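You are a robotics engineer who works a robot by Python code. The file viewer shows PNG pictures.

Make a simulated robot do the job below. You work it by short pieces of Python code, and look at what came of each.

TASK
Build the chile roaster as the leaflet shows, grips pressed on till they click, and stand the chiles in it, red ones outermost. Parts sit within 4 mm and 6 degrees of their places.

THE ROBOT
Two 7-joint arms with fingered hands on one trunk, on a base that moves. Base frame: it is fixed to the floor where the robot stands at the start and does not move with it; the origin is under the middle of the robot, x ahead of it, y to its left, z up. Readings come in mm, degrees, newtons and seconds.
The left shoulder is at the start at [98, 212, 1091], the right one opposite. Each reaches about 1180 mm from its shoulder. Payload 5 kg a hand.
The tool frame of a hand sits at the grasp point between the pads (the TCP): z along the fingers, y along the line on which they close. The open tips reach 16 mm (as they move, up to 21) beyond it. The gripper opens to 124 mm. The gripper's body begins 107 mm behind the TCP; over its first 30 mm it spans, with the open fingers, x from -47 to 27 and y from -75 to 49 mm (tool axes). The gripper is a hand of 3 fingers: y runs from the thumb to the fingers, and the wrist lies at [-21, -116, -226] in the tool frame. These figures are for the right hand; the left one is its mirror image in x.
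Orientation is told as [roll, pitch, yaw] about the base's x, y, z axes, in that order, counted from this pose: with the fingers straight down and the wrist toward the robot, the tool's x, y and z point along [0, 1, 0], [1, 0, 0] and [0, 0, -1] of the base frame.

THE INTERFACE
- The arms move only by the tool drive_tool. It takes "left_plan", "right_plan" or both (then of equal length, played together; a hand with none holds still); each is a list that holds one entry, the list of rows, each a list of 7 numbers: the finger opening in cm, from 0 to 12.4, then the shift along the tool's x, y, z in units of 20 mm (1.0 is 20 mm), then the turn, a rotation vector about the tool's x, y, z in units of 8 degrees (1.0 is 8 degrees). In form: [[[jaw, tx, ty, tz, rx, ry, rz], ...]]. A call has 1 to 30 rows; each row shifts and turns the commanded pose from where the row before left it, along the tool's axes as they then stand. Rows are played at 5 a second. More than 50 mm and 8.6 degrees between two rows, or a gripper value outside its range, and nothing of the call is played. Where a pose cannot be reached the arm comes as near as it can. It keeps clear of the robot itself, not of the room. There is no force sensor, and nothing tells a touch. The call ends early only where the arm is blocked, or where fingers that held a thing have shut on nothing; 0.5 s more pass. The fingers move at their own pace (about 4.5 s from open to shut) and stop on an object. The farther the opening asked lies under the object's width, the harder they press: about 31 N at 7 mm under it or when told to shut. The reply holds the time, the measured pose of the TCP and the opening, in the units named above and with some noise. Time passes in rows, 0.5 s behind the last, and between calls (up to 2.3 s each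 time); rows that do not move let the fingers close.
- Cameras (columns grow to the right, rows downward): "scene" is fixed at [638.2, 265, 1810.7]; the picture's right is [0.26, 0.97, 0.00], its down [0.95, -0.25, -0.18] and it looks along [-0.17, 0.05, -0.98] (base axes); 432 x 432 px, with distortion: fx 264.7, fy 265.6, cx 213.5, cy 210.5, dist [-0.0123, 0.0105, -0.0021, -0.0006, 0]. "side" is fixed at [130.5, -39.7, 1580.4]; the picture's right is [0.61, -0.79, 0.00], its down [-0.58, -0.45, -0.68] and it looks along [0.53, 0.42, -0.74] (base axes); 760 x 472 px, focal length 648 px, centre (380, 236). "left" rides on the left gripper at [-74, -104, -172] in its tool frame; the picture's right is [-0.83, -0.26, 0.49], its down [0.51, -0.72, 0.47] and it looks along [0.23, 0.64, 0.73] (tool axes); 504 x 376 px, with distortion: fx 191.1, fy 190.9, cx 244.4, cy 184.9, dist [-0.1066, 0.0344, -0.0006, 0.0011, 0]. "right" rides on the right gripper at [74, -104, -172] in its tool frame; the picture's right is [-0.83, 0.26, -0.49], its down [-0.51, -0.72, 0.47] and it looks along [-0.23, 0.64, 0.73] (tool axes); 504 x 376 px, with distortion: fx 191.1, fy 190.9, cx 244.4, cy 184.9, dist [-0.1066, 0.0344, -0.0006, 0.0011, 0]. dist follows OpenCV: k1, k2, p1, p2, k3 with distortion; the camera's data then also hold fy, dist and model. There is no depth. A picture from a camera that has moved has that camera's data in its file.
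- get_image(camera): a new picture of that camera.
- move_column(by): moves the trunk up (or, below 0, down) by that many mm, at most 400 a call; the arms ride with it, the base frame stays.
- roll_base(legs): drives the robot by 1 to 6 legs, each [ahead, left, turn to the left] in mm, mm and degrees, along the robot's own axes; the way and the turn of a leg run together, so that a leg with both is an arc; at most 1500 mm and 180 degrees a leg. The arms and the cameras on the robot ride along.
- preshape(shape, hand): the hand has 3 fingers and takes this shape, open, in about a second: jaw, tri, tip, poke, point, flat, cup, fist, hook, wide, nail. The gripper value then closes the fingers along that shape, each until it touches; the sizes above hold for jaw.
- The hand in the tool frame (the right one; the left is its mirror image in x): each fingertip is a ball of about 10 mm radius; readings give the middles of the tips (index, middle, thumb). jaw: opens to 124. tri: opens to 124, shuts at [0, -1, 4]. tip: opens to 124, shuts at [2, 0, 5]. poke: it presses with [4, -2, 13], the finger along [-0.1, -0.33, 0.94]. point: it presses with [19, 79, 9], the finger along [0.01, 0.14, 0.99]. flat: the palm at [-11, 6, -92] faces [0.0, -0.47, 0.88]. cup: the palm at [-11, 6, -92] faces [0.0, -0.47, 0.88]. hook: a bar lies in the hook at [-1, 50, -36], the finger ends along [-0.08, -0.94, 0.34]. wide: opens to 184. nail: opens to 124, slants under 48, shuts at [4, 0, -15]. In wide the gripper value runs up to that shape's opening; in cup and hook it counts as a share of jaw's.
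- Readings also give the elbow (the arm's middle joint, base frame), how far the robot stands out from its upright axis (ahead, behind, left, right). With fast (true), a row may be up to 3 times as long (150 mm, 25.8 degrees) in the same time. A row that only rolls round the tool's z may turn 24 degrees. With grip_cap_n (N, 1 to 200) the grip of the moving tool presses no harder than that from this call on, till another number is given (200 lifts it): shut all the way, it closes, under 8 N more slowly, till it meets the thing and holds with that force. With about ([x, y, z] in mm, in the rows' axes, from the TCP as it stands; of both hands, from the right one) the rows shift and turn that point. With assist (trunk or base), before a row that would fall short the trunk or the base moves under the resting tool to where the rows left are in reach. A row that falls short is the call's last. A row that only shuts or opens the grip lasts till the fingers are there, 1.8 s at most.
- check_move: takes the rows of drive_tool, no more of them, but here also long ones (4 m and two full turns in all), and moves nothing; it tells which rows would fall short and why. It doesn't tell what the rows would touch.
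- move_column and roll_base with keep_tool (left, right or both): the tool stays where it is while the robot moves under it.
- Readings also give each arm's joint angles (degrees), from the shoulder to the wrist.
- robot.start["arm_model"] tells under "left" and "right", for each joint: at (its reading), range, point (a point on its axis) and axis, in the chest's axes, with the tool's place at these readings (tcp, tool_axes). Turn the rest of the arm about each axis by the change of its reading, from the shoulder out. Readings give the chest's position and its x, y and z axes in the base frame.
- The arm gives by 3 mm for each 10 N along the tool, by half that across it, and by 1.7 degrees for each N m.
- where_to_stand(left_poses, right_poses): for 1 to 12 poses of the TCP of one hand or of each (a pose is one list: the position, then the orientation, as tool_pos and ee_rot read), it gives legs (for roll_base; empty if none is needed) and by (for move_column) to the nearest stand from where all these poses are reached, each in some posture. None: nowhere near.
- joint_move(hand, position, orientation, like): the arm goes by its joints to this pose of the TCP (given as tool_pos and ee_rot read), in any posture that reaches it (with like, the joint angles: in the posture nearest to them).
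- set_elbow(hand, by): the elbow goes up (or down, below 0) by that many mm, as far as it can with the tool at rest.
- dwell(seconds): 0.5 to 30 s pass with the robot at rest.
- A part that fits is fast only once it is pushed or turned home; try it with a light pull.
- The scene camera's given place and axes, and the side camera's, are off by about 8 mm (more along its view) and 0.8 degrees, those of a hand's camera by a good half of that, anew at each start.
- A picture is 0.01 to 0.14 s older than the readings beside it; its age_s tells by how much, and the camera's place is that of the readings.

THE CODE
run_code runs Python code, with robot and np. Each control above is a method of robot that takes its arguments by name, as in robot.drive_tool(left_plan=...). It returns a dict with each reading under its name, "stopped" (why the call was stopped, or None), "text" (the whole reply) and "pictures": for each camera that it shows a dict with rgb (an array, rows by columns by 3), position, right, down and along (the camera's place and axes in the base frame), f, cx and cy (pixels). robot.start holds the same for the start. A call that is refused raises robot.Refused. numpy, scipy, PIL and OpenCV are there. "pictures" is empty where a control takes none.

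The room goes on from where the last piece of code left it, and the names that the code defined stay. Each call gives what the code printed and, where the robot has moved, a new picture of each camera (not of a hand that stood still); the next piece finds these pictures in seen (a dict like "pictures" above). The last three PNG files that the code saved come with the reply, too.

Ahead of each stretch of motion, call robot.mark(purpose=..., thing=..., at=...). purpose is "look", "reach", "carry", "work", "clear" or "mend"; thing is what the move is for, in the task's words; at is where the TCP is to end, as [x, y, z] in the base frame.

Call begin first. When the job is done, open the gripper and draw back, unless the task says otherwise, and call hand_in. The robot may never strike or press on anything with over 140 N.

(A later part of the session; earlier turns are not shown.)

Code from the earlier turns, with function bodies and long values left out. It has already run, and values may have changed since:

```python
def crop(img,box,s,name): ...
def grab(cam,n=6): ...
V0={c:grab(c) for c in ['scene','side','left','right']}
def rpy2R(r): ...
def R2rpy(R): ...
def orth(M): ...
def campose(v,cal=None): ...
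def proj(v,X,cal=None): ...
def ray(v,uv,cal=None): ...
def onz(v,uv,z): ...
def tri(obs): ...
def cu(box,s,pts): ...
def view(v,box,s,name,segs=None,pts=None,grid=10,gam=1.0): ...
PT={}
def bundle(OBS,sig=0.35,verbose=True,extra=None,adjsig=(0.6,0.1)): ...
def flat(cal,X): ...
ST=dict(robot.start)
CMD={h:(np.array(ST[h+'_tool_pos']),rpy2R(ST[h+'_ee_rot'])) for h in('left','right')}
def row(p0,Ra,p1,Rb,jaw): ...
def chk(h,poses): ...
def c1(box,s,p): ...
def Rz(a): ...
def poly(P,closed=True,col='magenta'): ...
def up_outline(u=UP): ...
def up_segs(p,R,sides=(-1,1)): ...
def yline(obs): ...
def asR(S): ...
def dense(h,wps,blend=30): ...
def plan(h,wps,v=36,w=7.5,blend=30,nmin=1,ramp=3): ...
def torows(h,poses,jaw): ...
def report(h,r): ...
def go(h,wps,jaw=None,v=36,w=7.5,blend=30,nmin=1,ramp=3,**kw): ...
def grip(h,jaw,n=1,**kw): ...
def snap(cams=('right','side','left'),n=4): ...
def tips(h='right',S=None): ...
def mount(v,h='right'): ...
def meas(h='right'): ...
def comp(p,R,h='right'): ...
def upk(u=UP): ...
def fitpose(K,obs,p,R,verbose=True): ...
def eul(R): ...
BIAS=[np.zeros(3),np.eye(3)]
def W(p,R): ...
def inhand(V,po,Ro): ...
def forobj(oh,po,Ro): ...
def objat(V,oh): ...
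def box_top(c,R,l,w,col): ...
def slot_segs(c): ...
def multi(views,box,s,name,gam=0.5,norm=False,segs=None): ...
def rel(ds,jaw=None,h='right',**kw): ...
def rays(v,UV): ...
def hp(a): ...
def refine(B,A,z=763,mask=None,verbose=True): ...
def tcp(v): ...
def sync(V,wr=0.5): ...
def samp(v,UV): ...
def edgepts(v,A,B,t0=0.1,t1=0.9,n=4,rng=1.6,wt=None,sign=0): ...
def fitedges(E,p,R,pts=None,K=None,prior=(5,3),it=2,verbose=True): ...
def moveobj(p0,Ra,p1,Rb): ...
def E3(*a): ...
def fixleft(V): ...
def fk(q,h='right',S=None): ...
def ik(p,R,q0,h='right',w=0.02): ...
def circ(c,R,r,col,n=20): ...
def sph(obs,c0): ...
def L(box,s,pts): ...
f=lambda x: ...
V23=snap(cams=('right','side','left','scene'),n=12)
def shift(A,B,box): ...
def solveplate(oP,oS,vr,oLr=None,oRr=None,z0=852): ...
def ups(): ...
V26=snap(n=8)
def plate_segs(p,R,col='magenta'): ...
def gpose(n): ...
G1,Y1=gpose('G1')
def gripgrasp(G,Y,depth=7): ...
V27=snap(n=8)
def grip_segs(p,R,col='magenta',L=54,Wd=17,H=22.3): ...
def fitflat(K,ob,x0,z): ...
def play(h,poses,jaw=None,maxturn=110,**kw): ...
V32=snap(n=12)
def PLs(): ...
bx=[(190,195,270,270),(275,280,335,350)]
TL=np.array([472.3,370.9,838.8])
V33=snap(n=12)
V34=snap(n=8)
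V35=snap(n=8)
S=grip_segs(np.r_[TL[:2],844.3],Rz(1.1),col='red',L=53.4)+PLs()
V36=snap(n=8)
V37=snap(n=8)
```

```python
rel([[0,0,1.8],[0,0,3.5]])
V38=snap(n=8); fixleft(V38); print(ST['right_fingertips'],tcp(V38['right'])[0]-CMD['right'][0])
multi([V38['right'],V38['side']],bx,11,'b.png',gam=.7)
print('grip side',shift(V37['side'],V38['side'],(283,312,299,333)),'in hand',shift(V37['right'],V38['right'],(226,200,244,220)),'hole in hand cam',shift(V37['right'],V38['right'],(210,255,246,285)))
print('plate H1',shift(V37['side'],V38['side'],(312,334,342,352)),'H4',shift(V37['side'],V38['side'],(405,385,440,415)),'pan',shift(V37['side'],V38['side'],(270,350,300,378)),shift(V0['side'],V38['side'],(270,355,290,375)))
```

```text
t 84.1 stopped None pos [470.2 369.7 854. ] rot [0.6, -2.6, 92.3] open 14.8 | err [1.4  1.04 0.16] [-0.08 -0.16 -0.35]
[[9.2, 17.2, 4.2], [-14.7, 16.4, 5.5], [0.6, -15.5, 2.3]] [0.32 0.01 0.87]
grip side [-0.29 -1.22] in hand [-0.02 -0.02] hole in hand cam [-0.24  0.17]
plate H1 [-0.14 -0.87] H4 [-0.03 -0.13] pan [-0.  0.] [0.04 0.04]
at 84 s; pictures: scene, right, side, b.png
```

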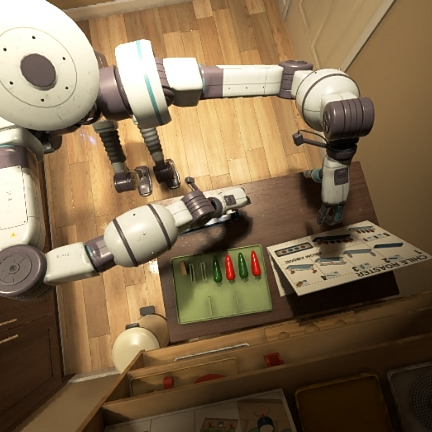

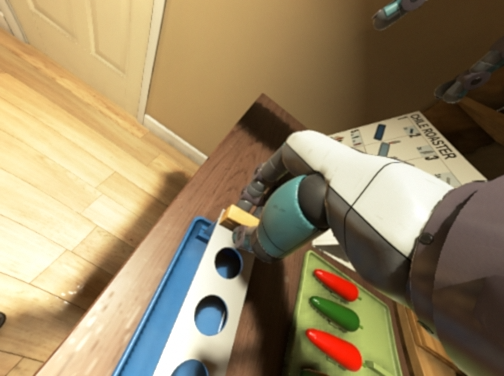

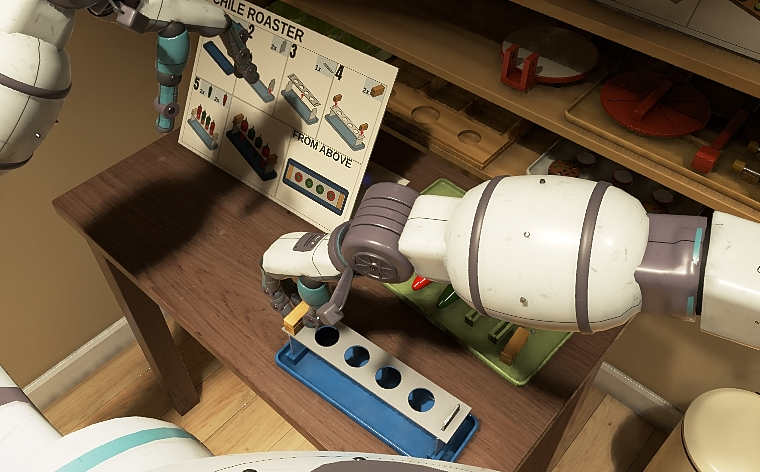

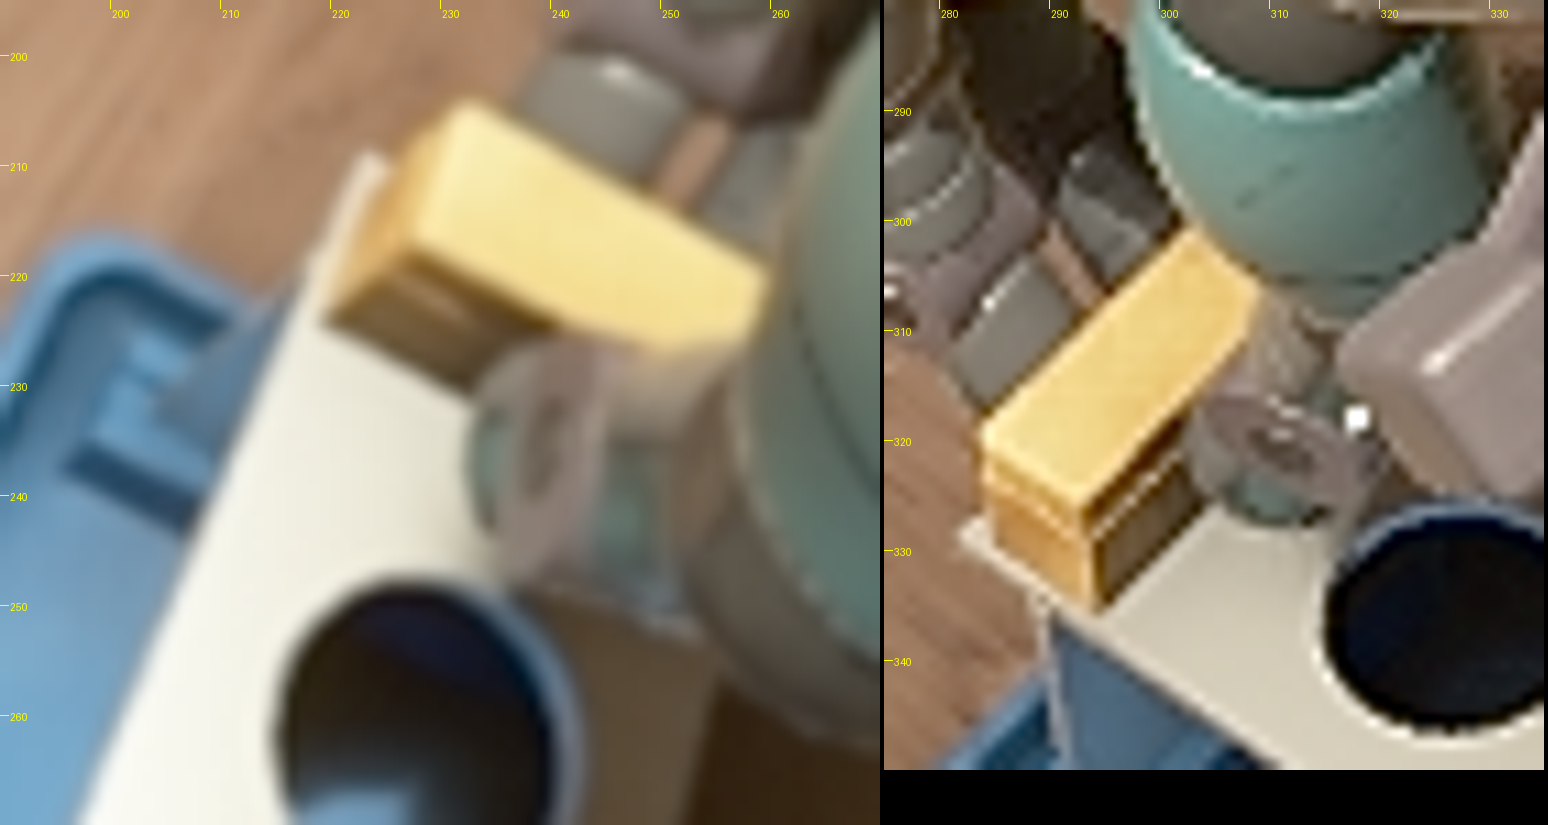

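```python
rel([[0,-0.2,-2],[0,-0.4,-4.2],[0,-0.4,-6]])
robot.mark(purpose='clear',thing='first wooden grip',at=(CMD['right'][0]+[0,0,45]).tolist())
grip('right',[14,20,28,28],4)
V39=snap(n=4); fixleft(V39)
print('grip side',shift(V37['side'],V39['side'],(283,312,299,333)),'plate',shift(V27['side'],V39['side'],(340,340,405,395)))
for nm,a,b,c in [('nr',(458,937),(84,543),(564,512)),('fr',(597,477),(228,408),None),('nl',(345,905),(42,515),(519,524)),('fl',(512,450),None,(381,438))]:
    o=[(V27['right'],c1((110,170),6.5,a))]
    if b: o.append((V27['side'],c1((480,230),5,b)))
    if c: o.append((V27['left'],c1((360,40),5.5,c)))
    print(nm,*tri(o))
print(G1,Y1,[PT['G1'+k] for k in('nl','fl')])
print(shift(V0['side'],V32['side'],(497,324,533,368)))
```

```text
t 85.2 stopped None pos [469.4 369.4 849.4] rot [0.6, -2.6, 92.3] open 14.8 | err [0.6  1.14 1.56] [-0.08 -0.16 -0.35]
t 86.6 stopped None pos [469.3 369.4 849.4] rot [0.7, -2.6, 92.3] open 28.3 | err [0.5  1.14 1.56] [-0.09 -0.06 -0.34]
grip side [-0.23  0.46] plate [-0.19  0.37]
nr [643.68 153.53 776.22] [-0.84 -0.51  0.59  0.08  1.12  0.05]
fr [715.05 145.73 771.92] [-0.41  0.34  0.64 -0.34]
nl [645.23 169.13 776.66] [ 0.16 -0.08  0.38 -0.77  0.55  1.5 ]
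fl [714.97 161.77 774.8 ] [-0. -0.  0.  0.]
[652.05 128.72 781.7 ] 1.5590925961553013 [array([625.32, 136.36, 781.48]), array([678.23, 137.88, 781.88])]
[-0.22  0.41]
at 87 s; pictures: scene, right, side
```

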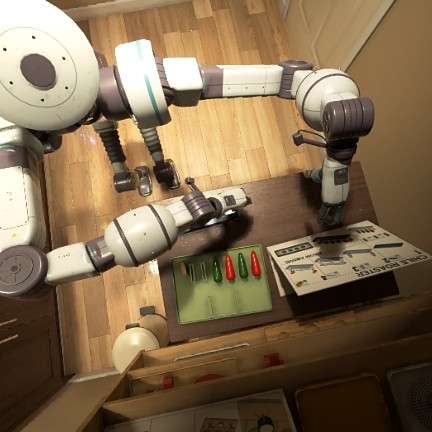

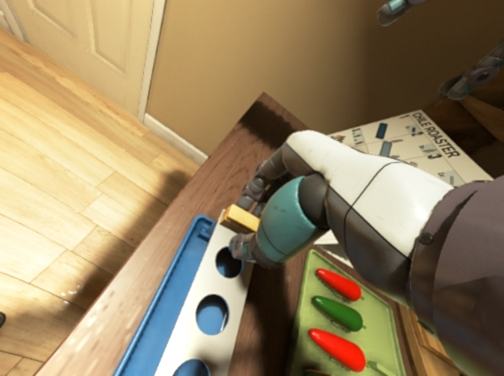

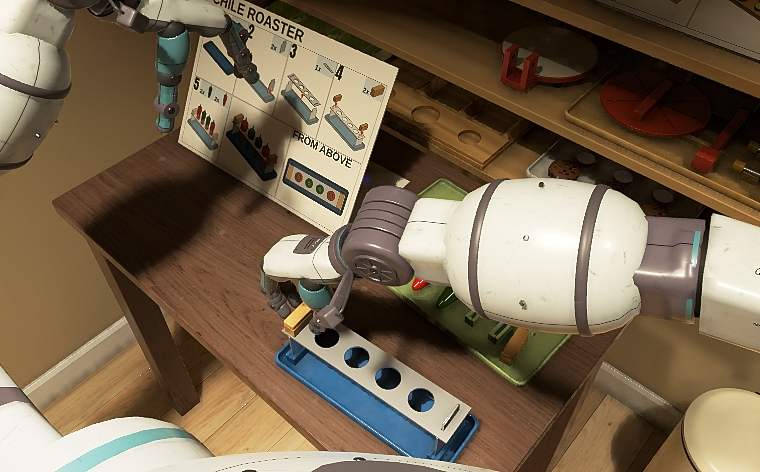

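```python
g,Rg1=gripgrasp(G1,Y1,depth=-1.5); print(g,R2rpy(Rg1))
robot.mark(purpose='reach',thing='second wooden grip',at=g.tolist())
c=CMD['right']; BIAS[0]=np.array([0.3,1.0,0.8]); BIAS[1]=E3(0,-0.1,-0.2)
go('right',[(c[0]+[0,0,55],None),W(g+[-20,25,85],Rg1),W(g+[0,0,20],Rg1)],jaw=[28,28,28,24],blend=[24,28],v=36)
V40=snap(n=8); fixleft(V40); sync(V40); print(ST['right_fingertips'],ST['right_elbow'])
S=grip_segs(G1,Rz(Y1),col='red',L=53.4)+ups()+PLs()+grip_segs(np.r_[TL[:2],844.3],Rz(1.1),col='red',L=53.4)
multi([V40['right'],V40['side']],[(190,180,280,280),(480,285,560,375)],9,'a.png',segs=[S,S],gam=.7)
bx3=[(425,395,470,465),(275,290,330,365),(405,215,475,280)]
multi([V40['side'],V40['side'],V40['left']],bx3,9,'b.png',segs=[S,S,S],gam=.8)
multi([V40['side'],V40['side'],V40['left']],bx3,9,'c.png',gam=.8)
print('plate',shift(V27['side'],V40['side'],(340,340,405,395)),'tabR',shift(V27['side'],V40['side'],(440,402,462,428)))
```

```text
[649.06 128.17 793.99] [ 0.   -2.5  91.56]
t 89.9 stopped None pos [648.6 127.  813. ] rot [0.2, -2.9, 91.8] open 22.6 | err [-0.16 -0.17 -0.19] [0.39 0.11 0.05]
bias [-0.21  0.73  0.42] [0.39 0.04 0.03]
[[8.2, 22.5, 5.0], [-15.7, 22.2, 4.7], [0.0, -21.8, 3.9]] [534.0, -414.3, 1107.5]
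plate [-0.14  0.29] tabR [0.   0.19]
at 90 s; pictures: scene, right, side, a.png, b.png, c.png
```

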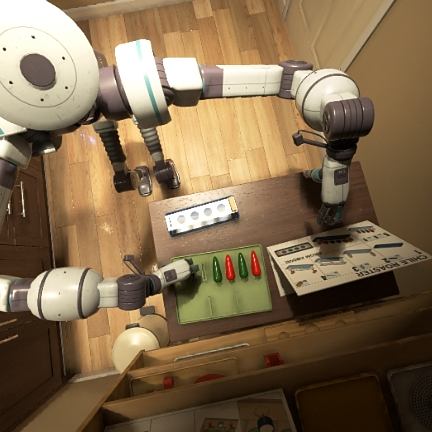

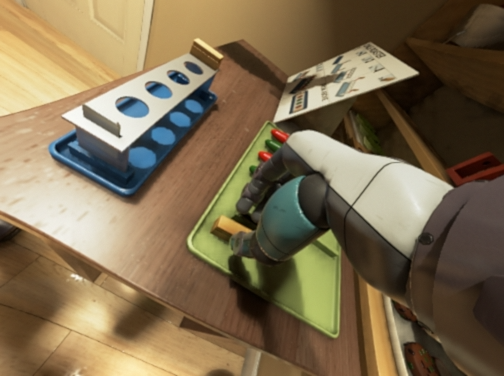

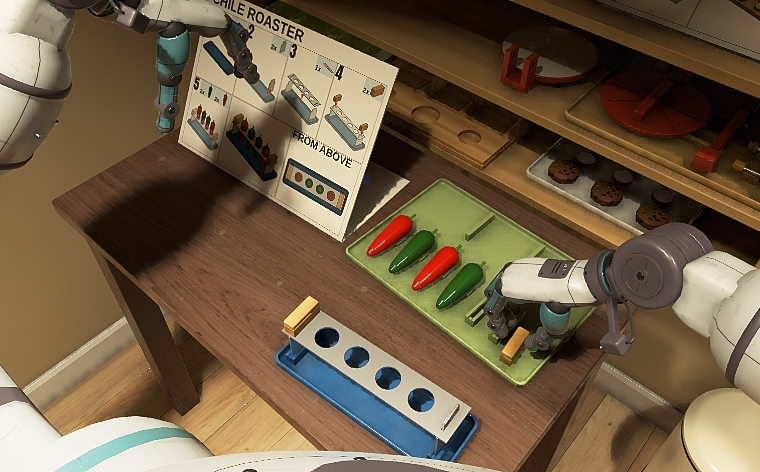

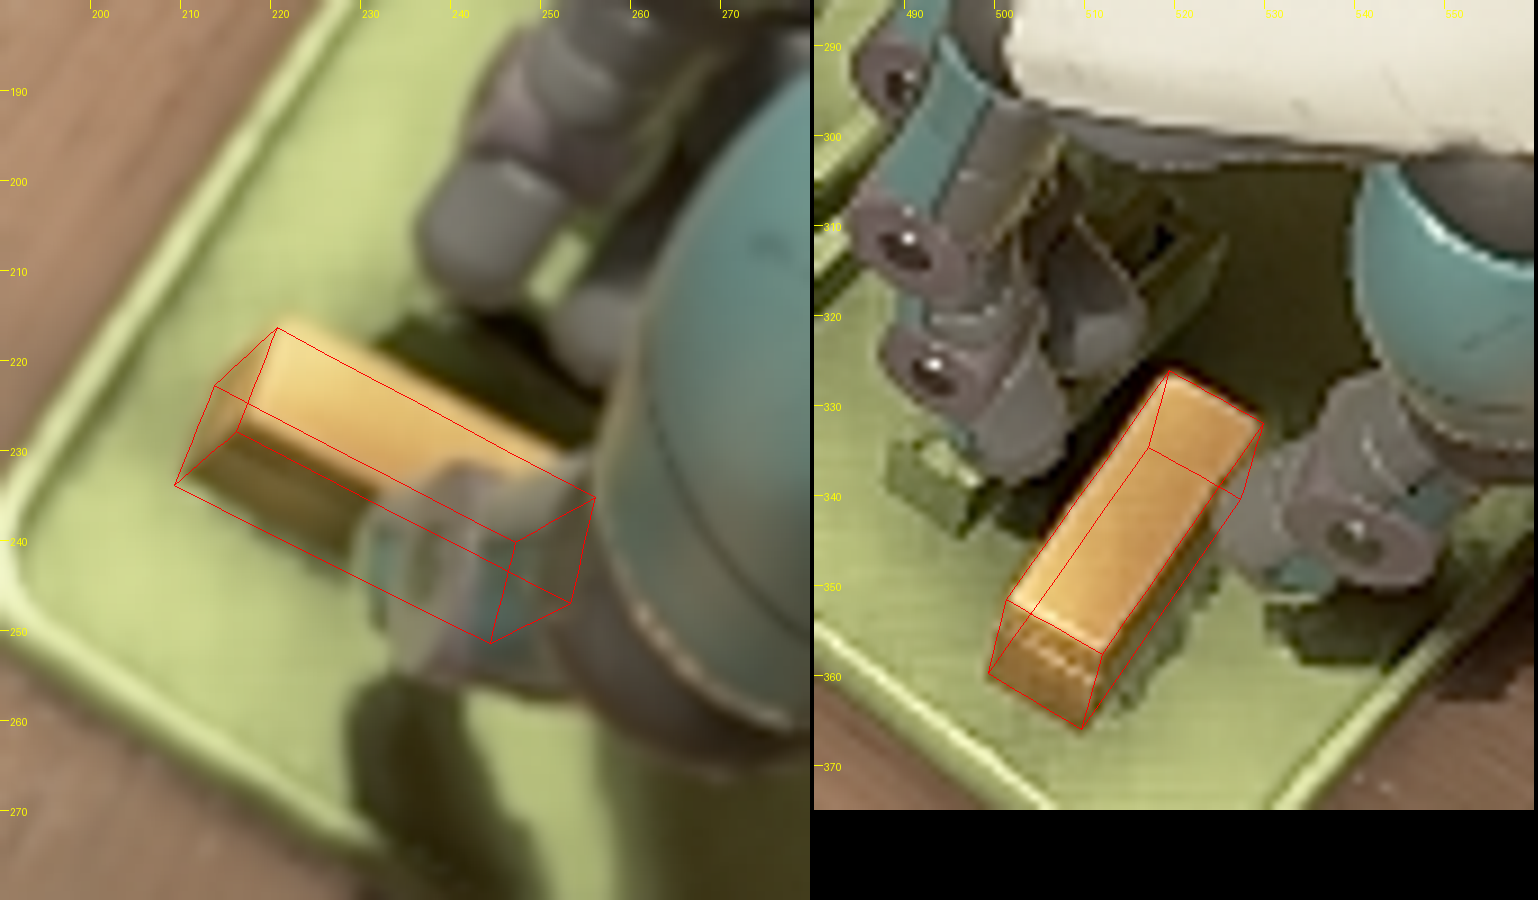

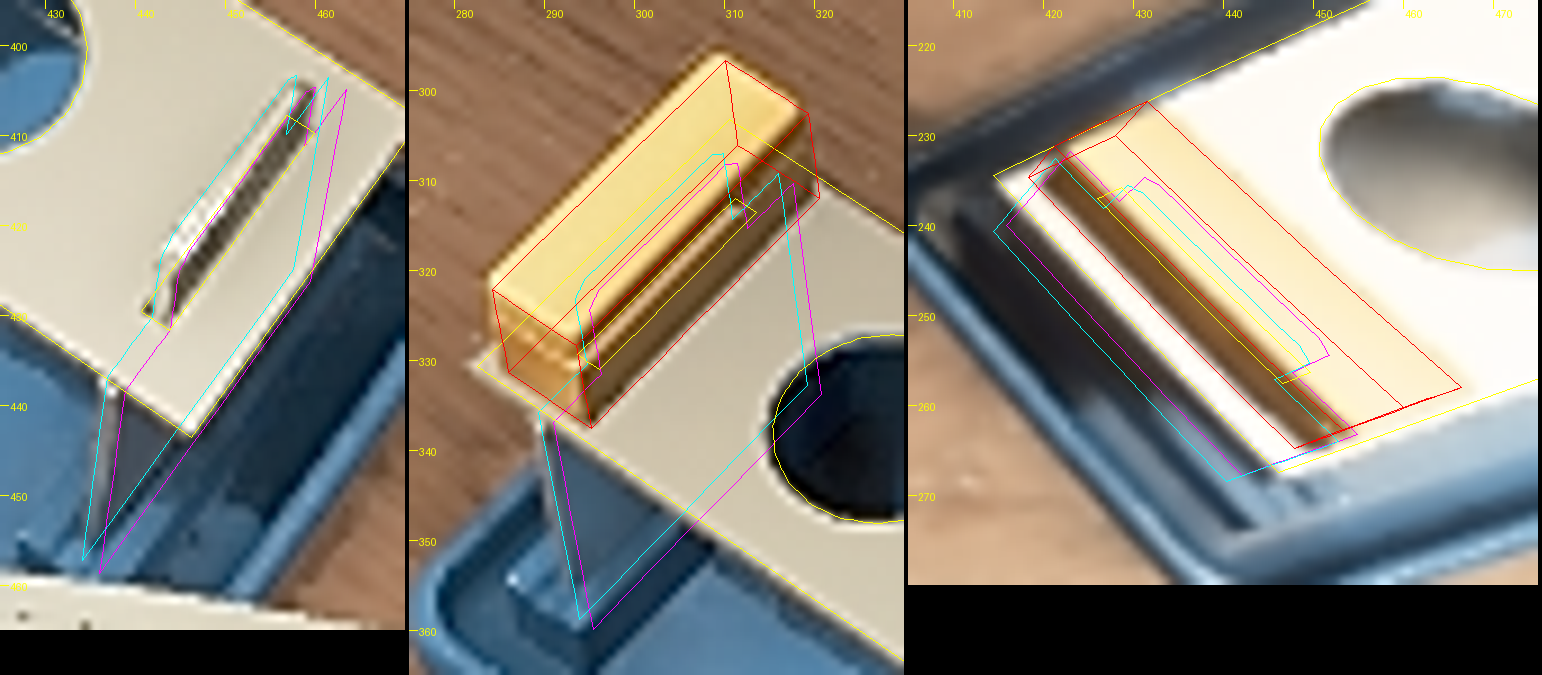

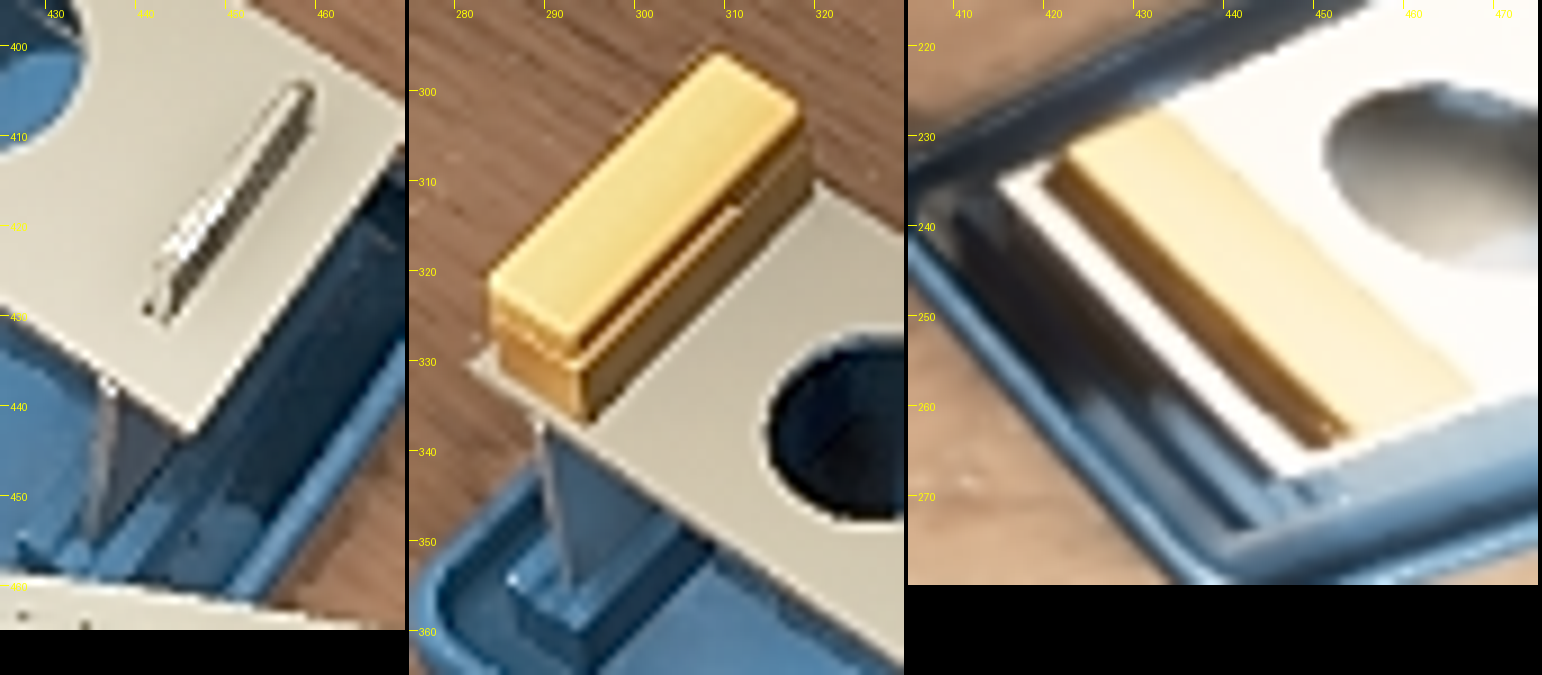

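```python
V40['right']=dict(grab('right',16),ST=V40['right']['ST'],CMD=V40['right']['CMD'])
multi([V40['right'],V40['right']],(175,28,235,98),13,'a.png',segs=[S,None],gam=.7)
view(V40['right'],(55,92,145,162),15,'b.png',gam=.7)
multi([V23['right'],V26['right']],(20,0,175,100),5,'c.png',gam=.6)
```

```text
at 90 s; pictures: a.png, b.png, c.png
```

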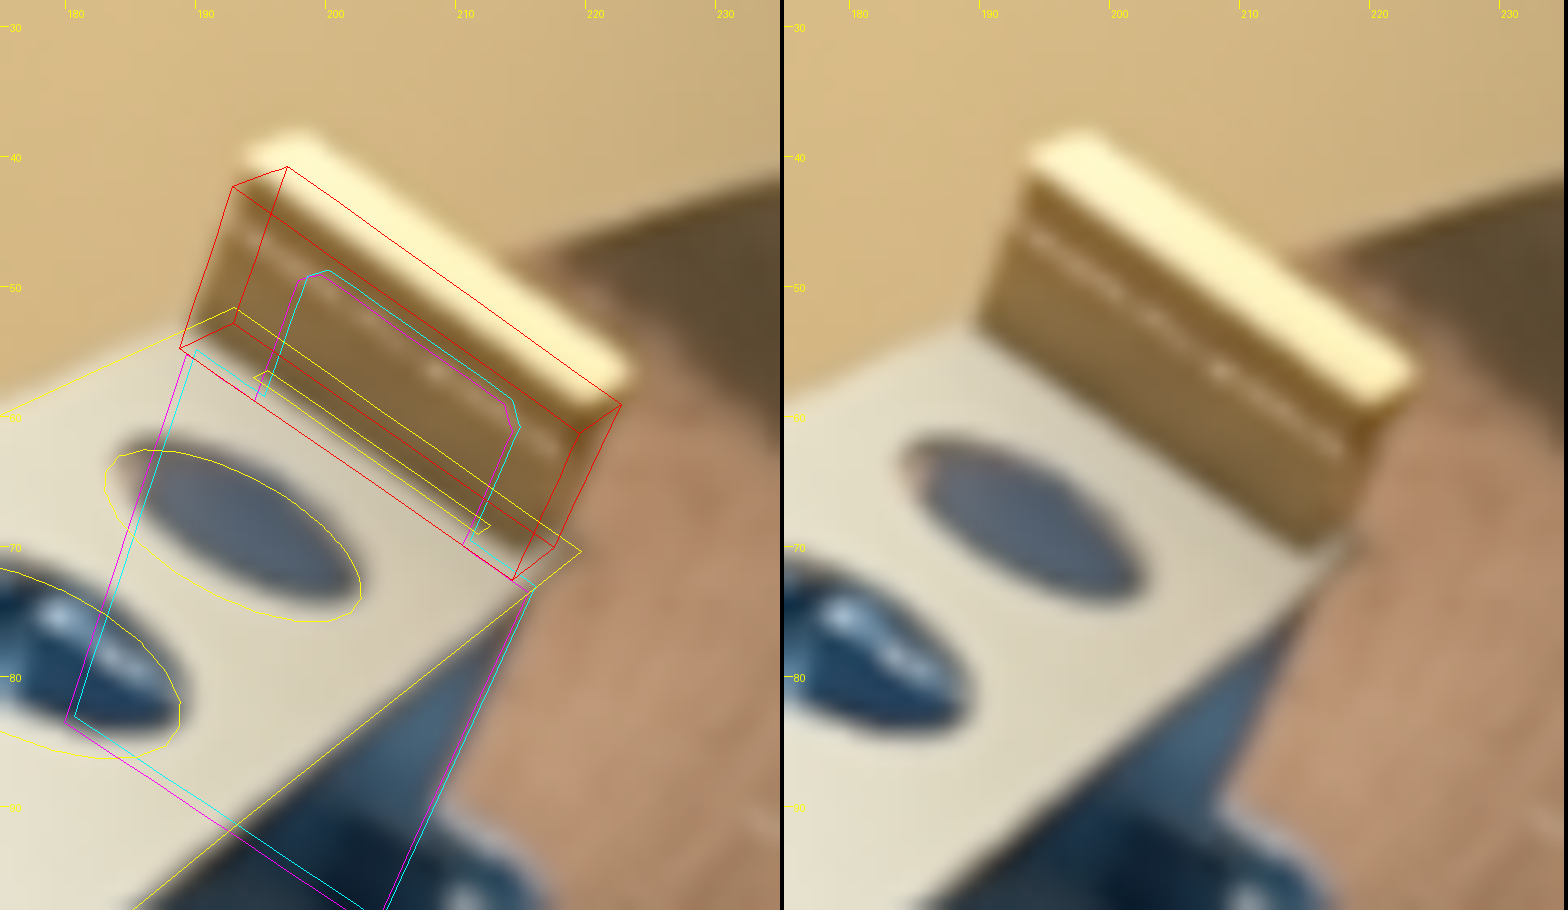

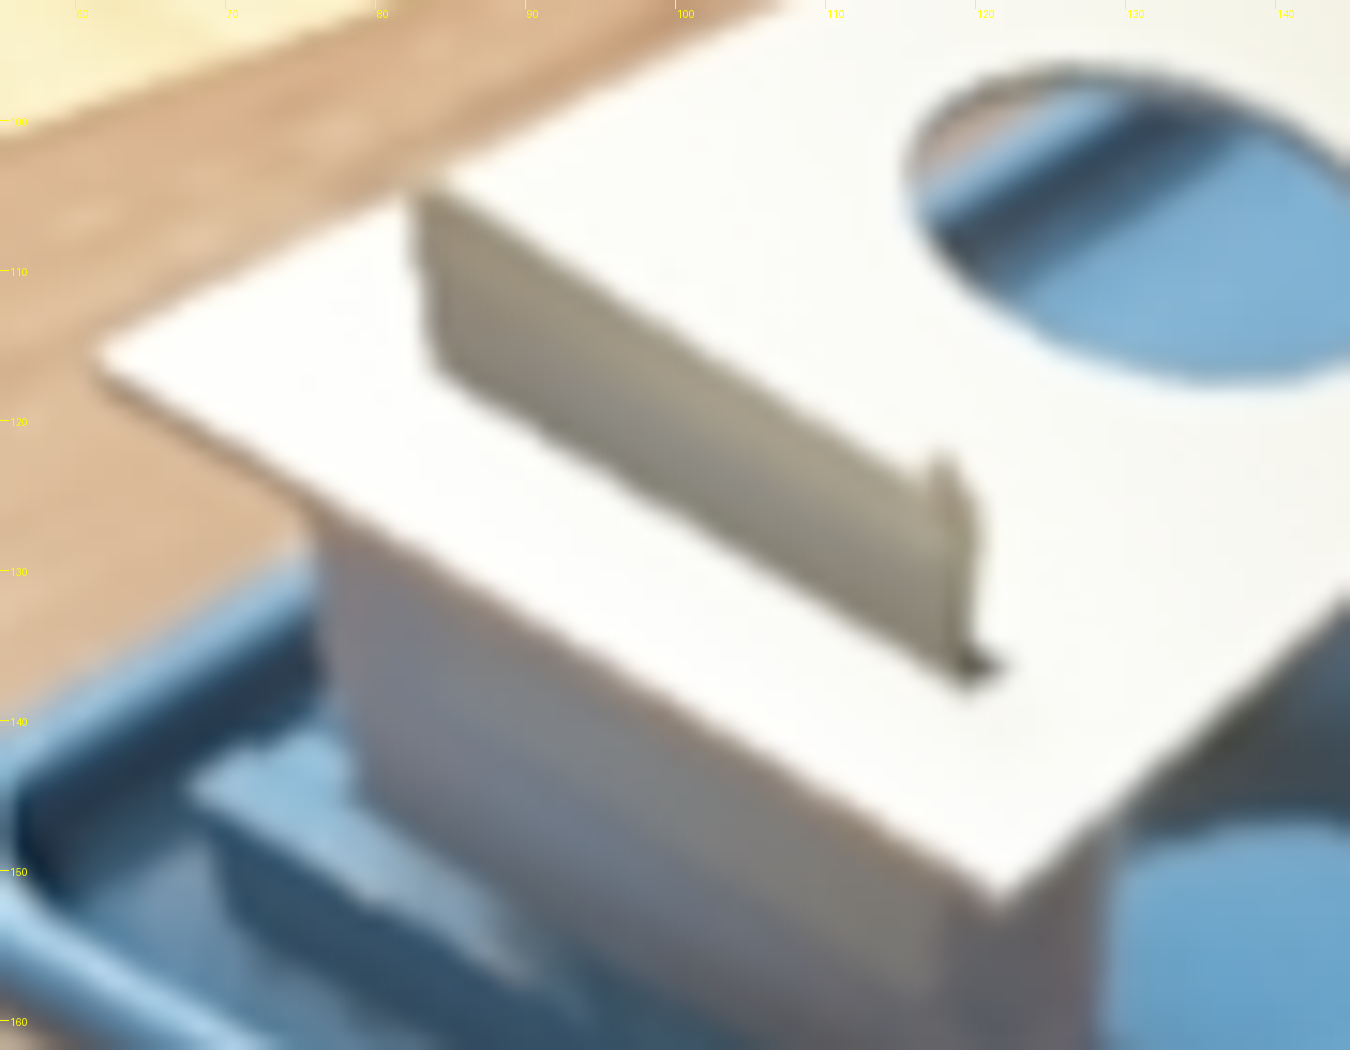

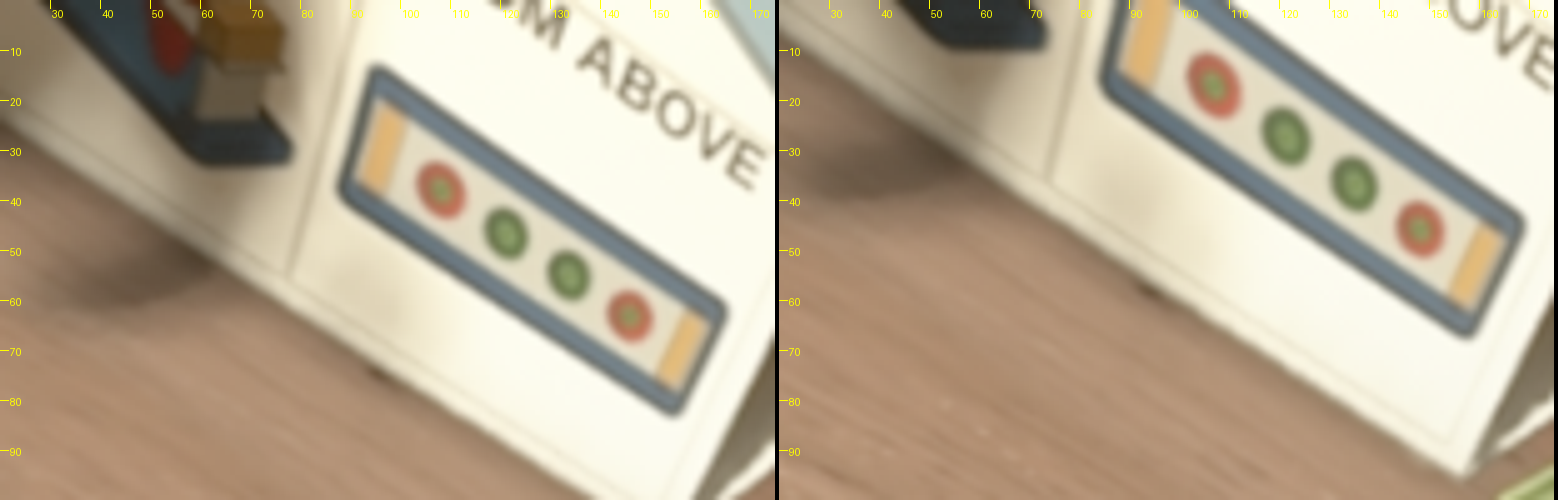

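```python
BIAS[0]=np.array([-0.5,0.1,0.0])
go('right',[W(g,Rg1)],v=8,ramp=2)
rel([[0,0,-0.3],[0,0,-0.9],[0,0,-1.4],[0,0,-1.4]],jaw=[19,19,13,13],grip_cap_n=4)
print(ST['right_fingertips'])
V41=snap(n=6); fixleft(V41)
S=grip_segs(G1,Rz(Y1),col='red',L=53.4)
multi([V41['right'],V41['side']],[(200,180,280,265),(480,295,560,375)],9,'a.png',segs=[S,S],gam=.7)
if ST['right_opening']>14:
    robot.mark(purpose='carry',thing='second wooden grip, slid clear of the holder',at=(CMD['right'][0]+[0,-13,0]).tolist())
    rel([[0,-1.5,0],[0,-4.5,0],[0,-8.5,0],[0,-11.5,0],[0,-13,0]])
    V42=snap(n=6); fixleft(V42)
    S=grip_segs(G1+[0,-13,0],Rz(Y1),col='red',L=53.4)
    multi([V42['right'],V42['side']],[(200,180,280,265),(480,300,560,380)],9,'b.png',segs=[S,S],gam=.7)
```

```text
t 91.3 stopped None pos [650.1 129.3 794.9] rot [0.1, -2.5, 91.4] open 22.6 | err [0.54 1.23 0.91] [ 0.39  0.14 -0.13]
t 92.3 stopped None pos [649.6 129.6 792.3] rot [0.0, -2.5, 91.4] open 20.9 | err [ 0.04  1.53 -0.29] [ 0.39  0.04 -0.13]
[[7.5, 17.4, 3.9], [-14.7, 19.2, 4.3], [-0.3, -17.3, 3.5]]
t 93.7 stopped None pos [649.7 115.9 792.5] rot [0.0, -2.5, 91.5] open 18.8 | err [ 0.14  0.83 -0.09] [ 0.39  0.04 -0.03]
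at 94 s; pictures: scene, right, side, a.png, b.png
```

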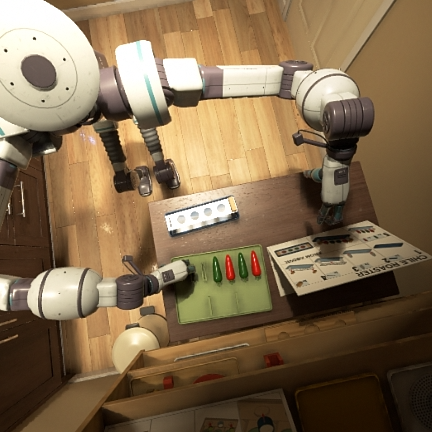

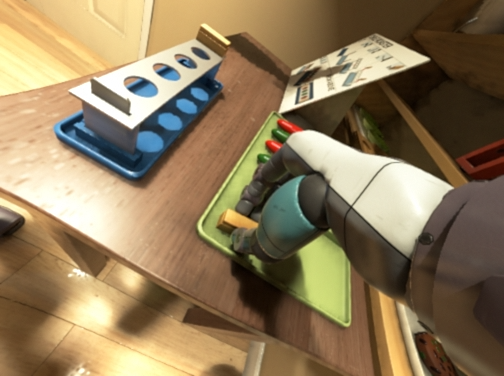

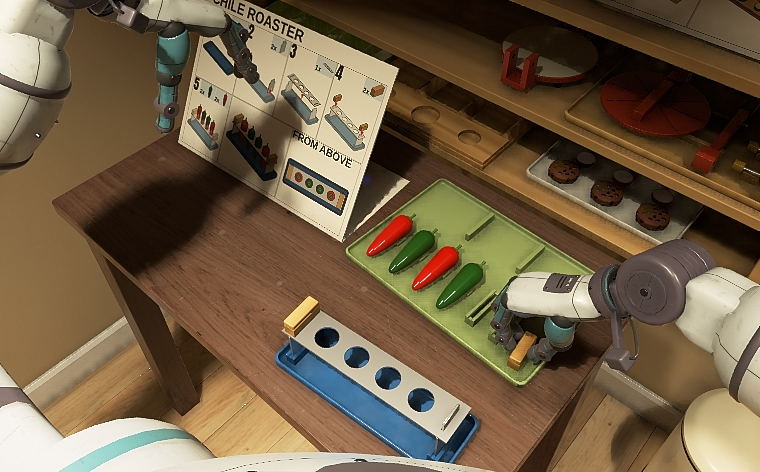

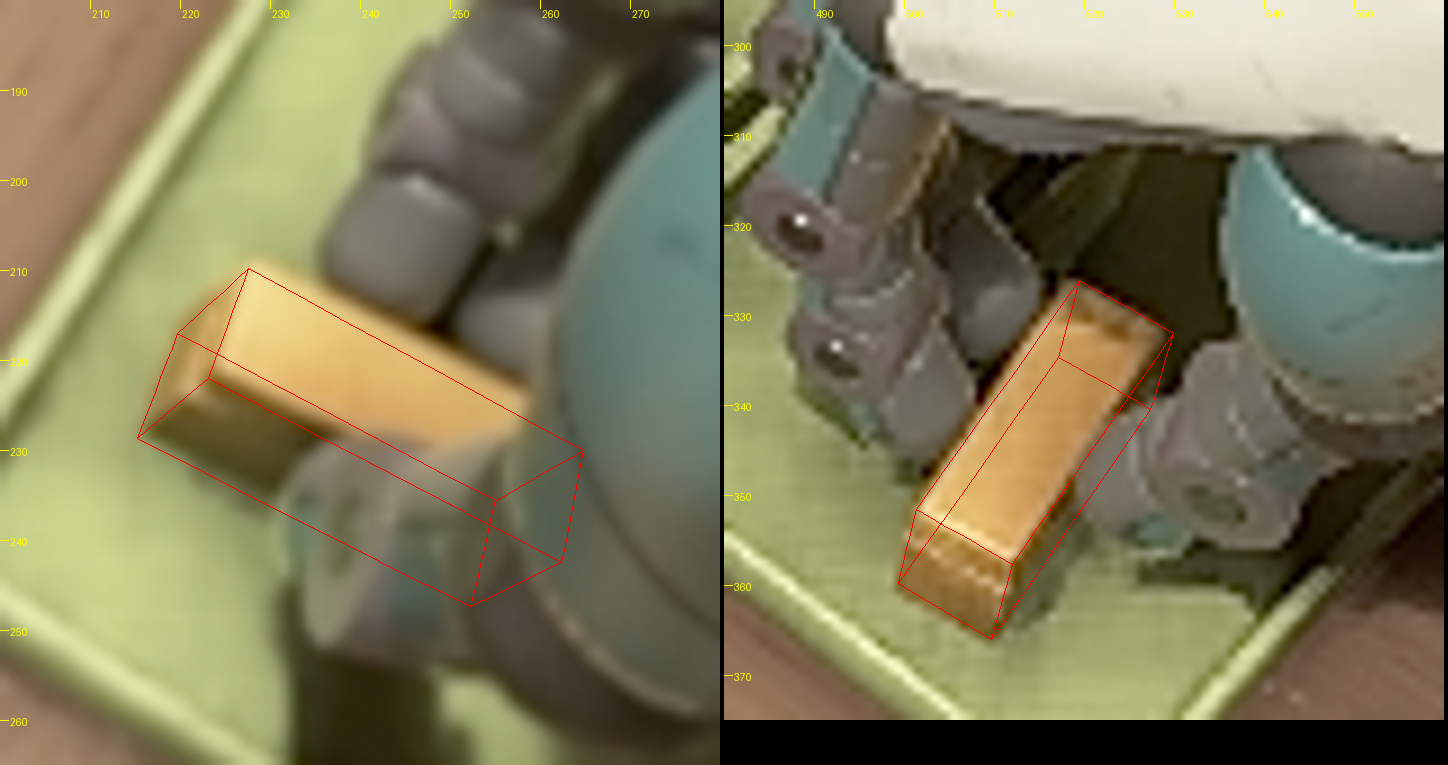

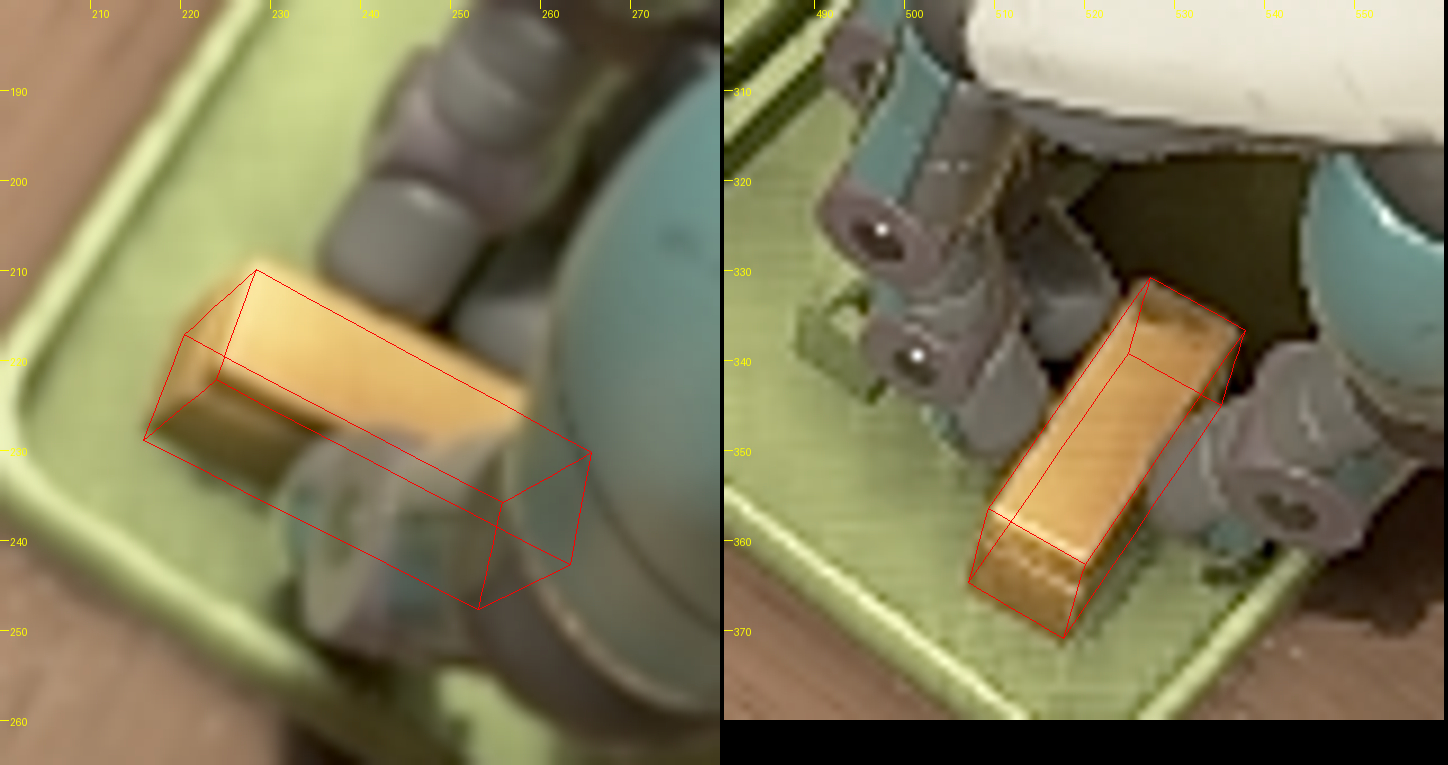

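```python
robot.mark(purpose='reach',thing='second wooden grip',at=(CMD['right'][0]+[0,0,-7]).tolist())
rel([[0,0,0],[0,0,0],[0,0,-2],[0,0,-5],[0,0,-7.2],[0,0,-7.2]],jaw=24)
V43=snap(n=6); fixleft(V43)
grip('right',[16,10,10],3,grip_cap_n=24); print(ST['right_fingertips'])
V44=snap(n=8); fixleft(V44)
print('grip moved at closing',shift(V43['side'],V44['side'],(505,352,523,373)),shift(V43['right'],V44['right'],(218,200,238,226)))
assert 13<ST['right_opening']<20
pm=(np.array(ST['right_tool_pos'])+tcp(V44['right'])[0]+CMD['right'][0]+[0.1,1,0])/3; Rm=meas()[1]; print(pm)
ohg=(Rm.T@(G1+[0,-13,1.2]-pm),Rm.T@Rz(Y1-1))
TR=np.array([476.3,126.7,839.5])
t=forobj(ohg,TR+[0,0,22.3+4],Rz(1.3)); print(t[0],R2rpy(t[1]))
robot.mark(purpose='carry',thing='second wooden grip onto the right tab',at=(t[0]-[0,0,20]).tolist())
c=CMD['right']; BIAS[0]=np.array([0,0.8,0.8])
go('right',[(c[0]+[-3,0,85],None),W(t[0]+[10,0,30],t[1]),W(*t)],v=30,blend=[38,15])
V45=snap(n=12); fixleft(V45); sync(V45); print(ST['right_fingertips'])
S=grip_segs(*objat(V45,ohg),col='red',L=53.4)+ups()+PLs()
bx=[(190,195,270,270),(420,380,485,460)]
multi([V45['right'],V45['side']],bx,11,'a.png',segs=[S,S],gam=.7)
multi([V45['right'],V45['side']],bx,11,'b.png',gam=.7)
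S=grip_segs(G1+[0,-13,0],Rz(Y1),col='red',L=53.4)
multi([V43['side'],V44['side'],V44['left']],[(500,320,545,378),(500,320,545,378),(450,90,504,145)],11,'c.png',segs=[S,S,S],gam=.7)
```

```text
t 95.8 stopped None pos [650.2 117.7 785.3] rot [0.0, -2.5, 91.4] open 23.4 | err [ 0.64  2.63 -0.09] [ 0.39  0.04 -0.13]
t 96.9 stopped None pos [650.6 117.1 786.9] rot [0.1, -2.5, 91.4] open 18.1 | err [1.04 2.03 1.51] [ 0.39  0.14 -0.13]
[[7.9, 18.4, 4.0], [-16.4, 18.6, 4.4], [0.0, -14.8, 2.2]]
grip moved at closing [-2.03 -1.89] [ 1.98 -3.43]
[650.01 116.97 786.47]
[474.25 127.92 869.37] [ 0.1  -2.5  92.14]
t 99.7 stopped None pos [473.9 129.  870.2] rot [0.1, -2.3, 92.2] open 18.1 | err [-0.35  1.88  1.63] [0.19 0.04 0.09]
bias [-0.12  1.9   1.42] [0.24 0.01 0.03]
[[7.9, 18.4, 4.0], [-15.1, 17.6, 4.1], [0.0, -14.8, 2.2]]
at 100 s; pictures: scene, right, side, a.png, b.png, c.png
```

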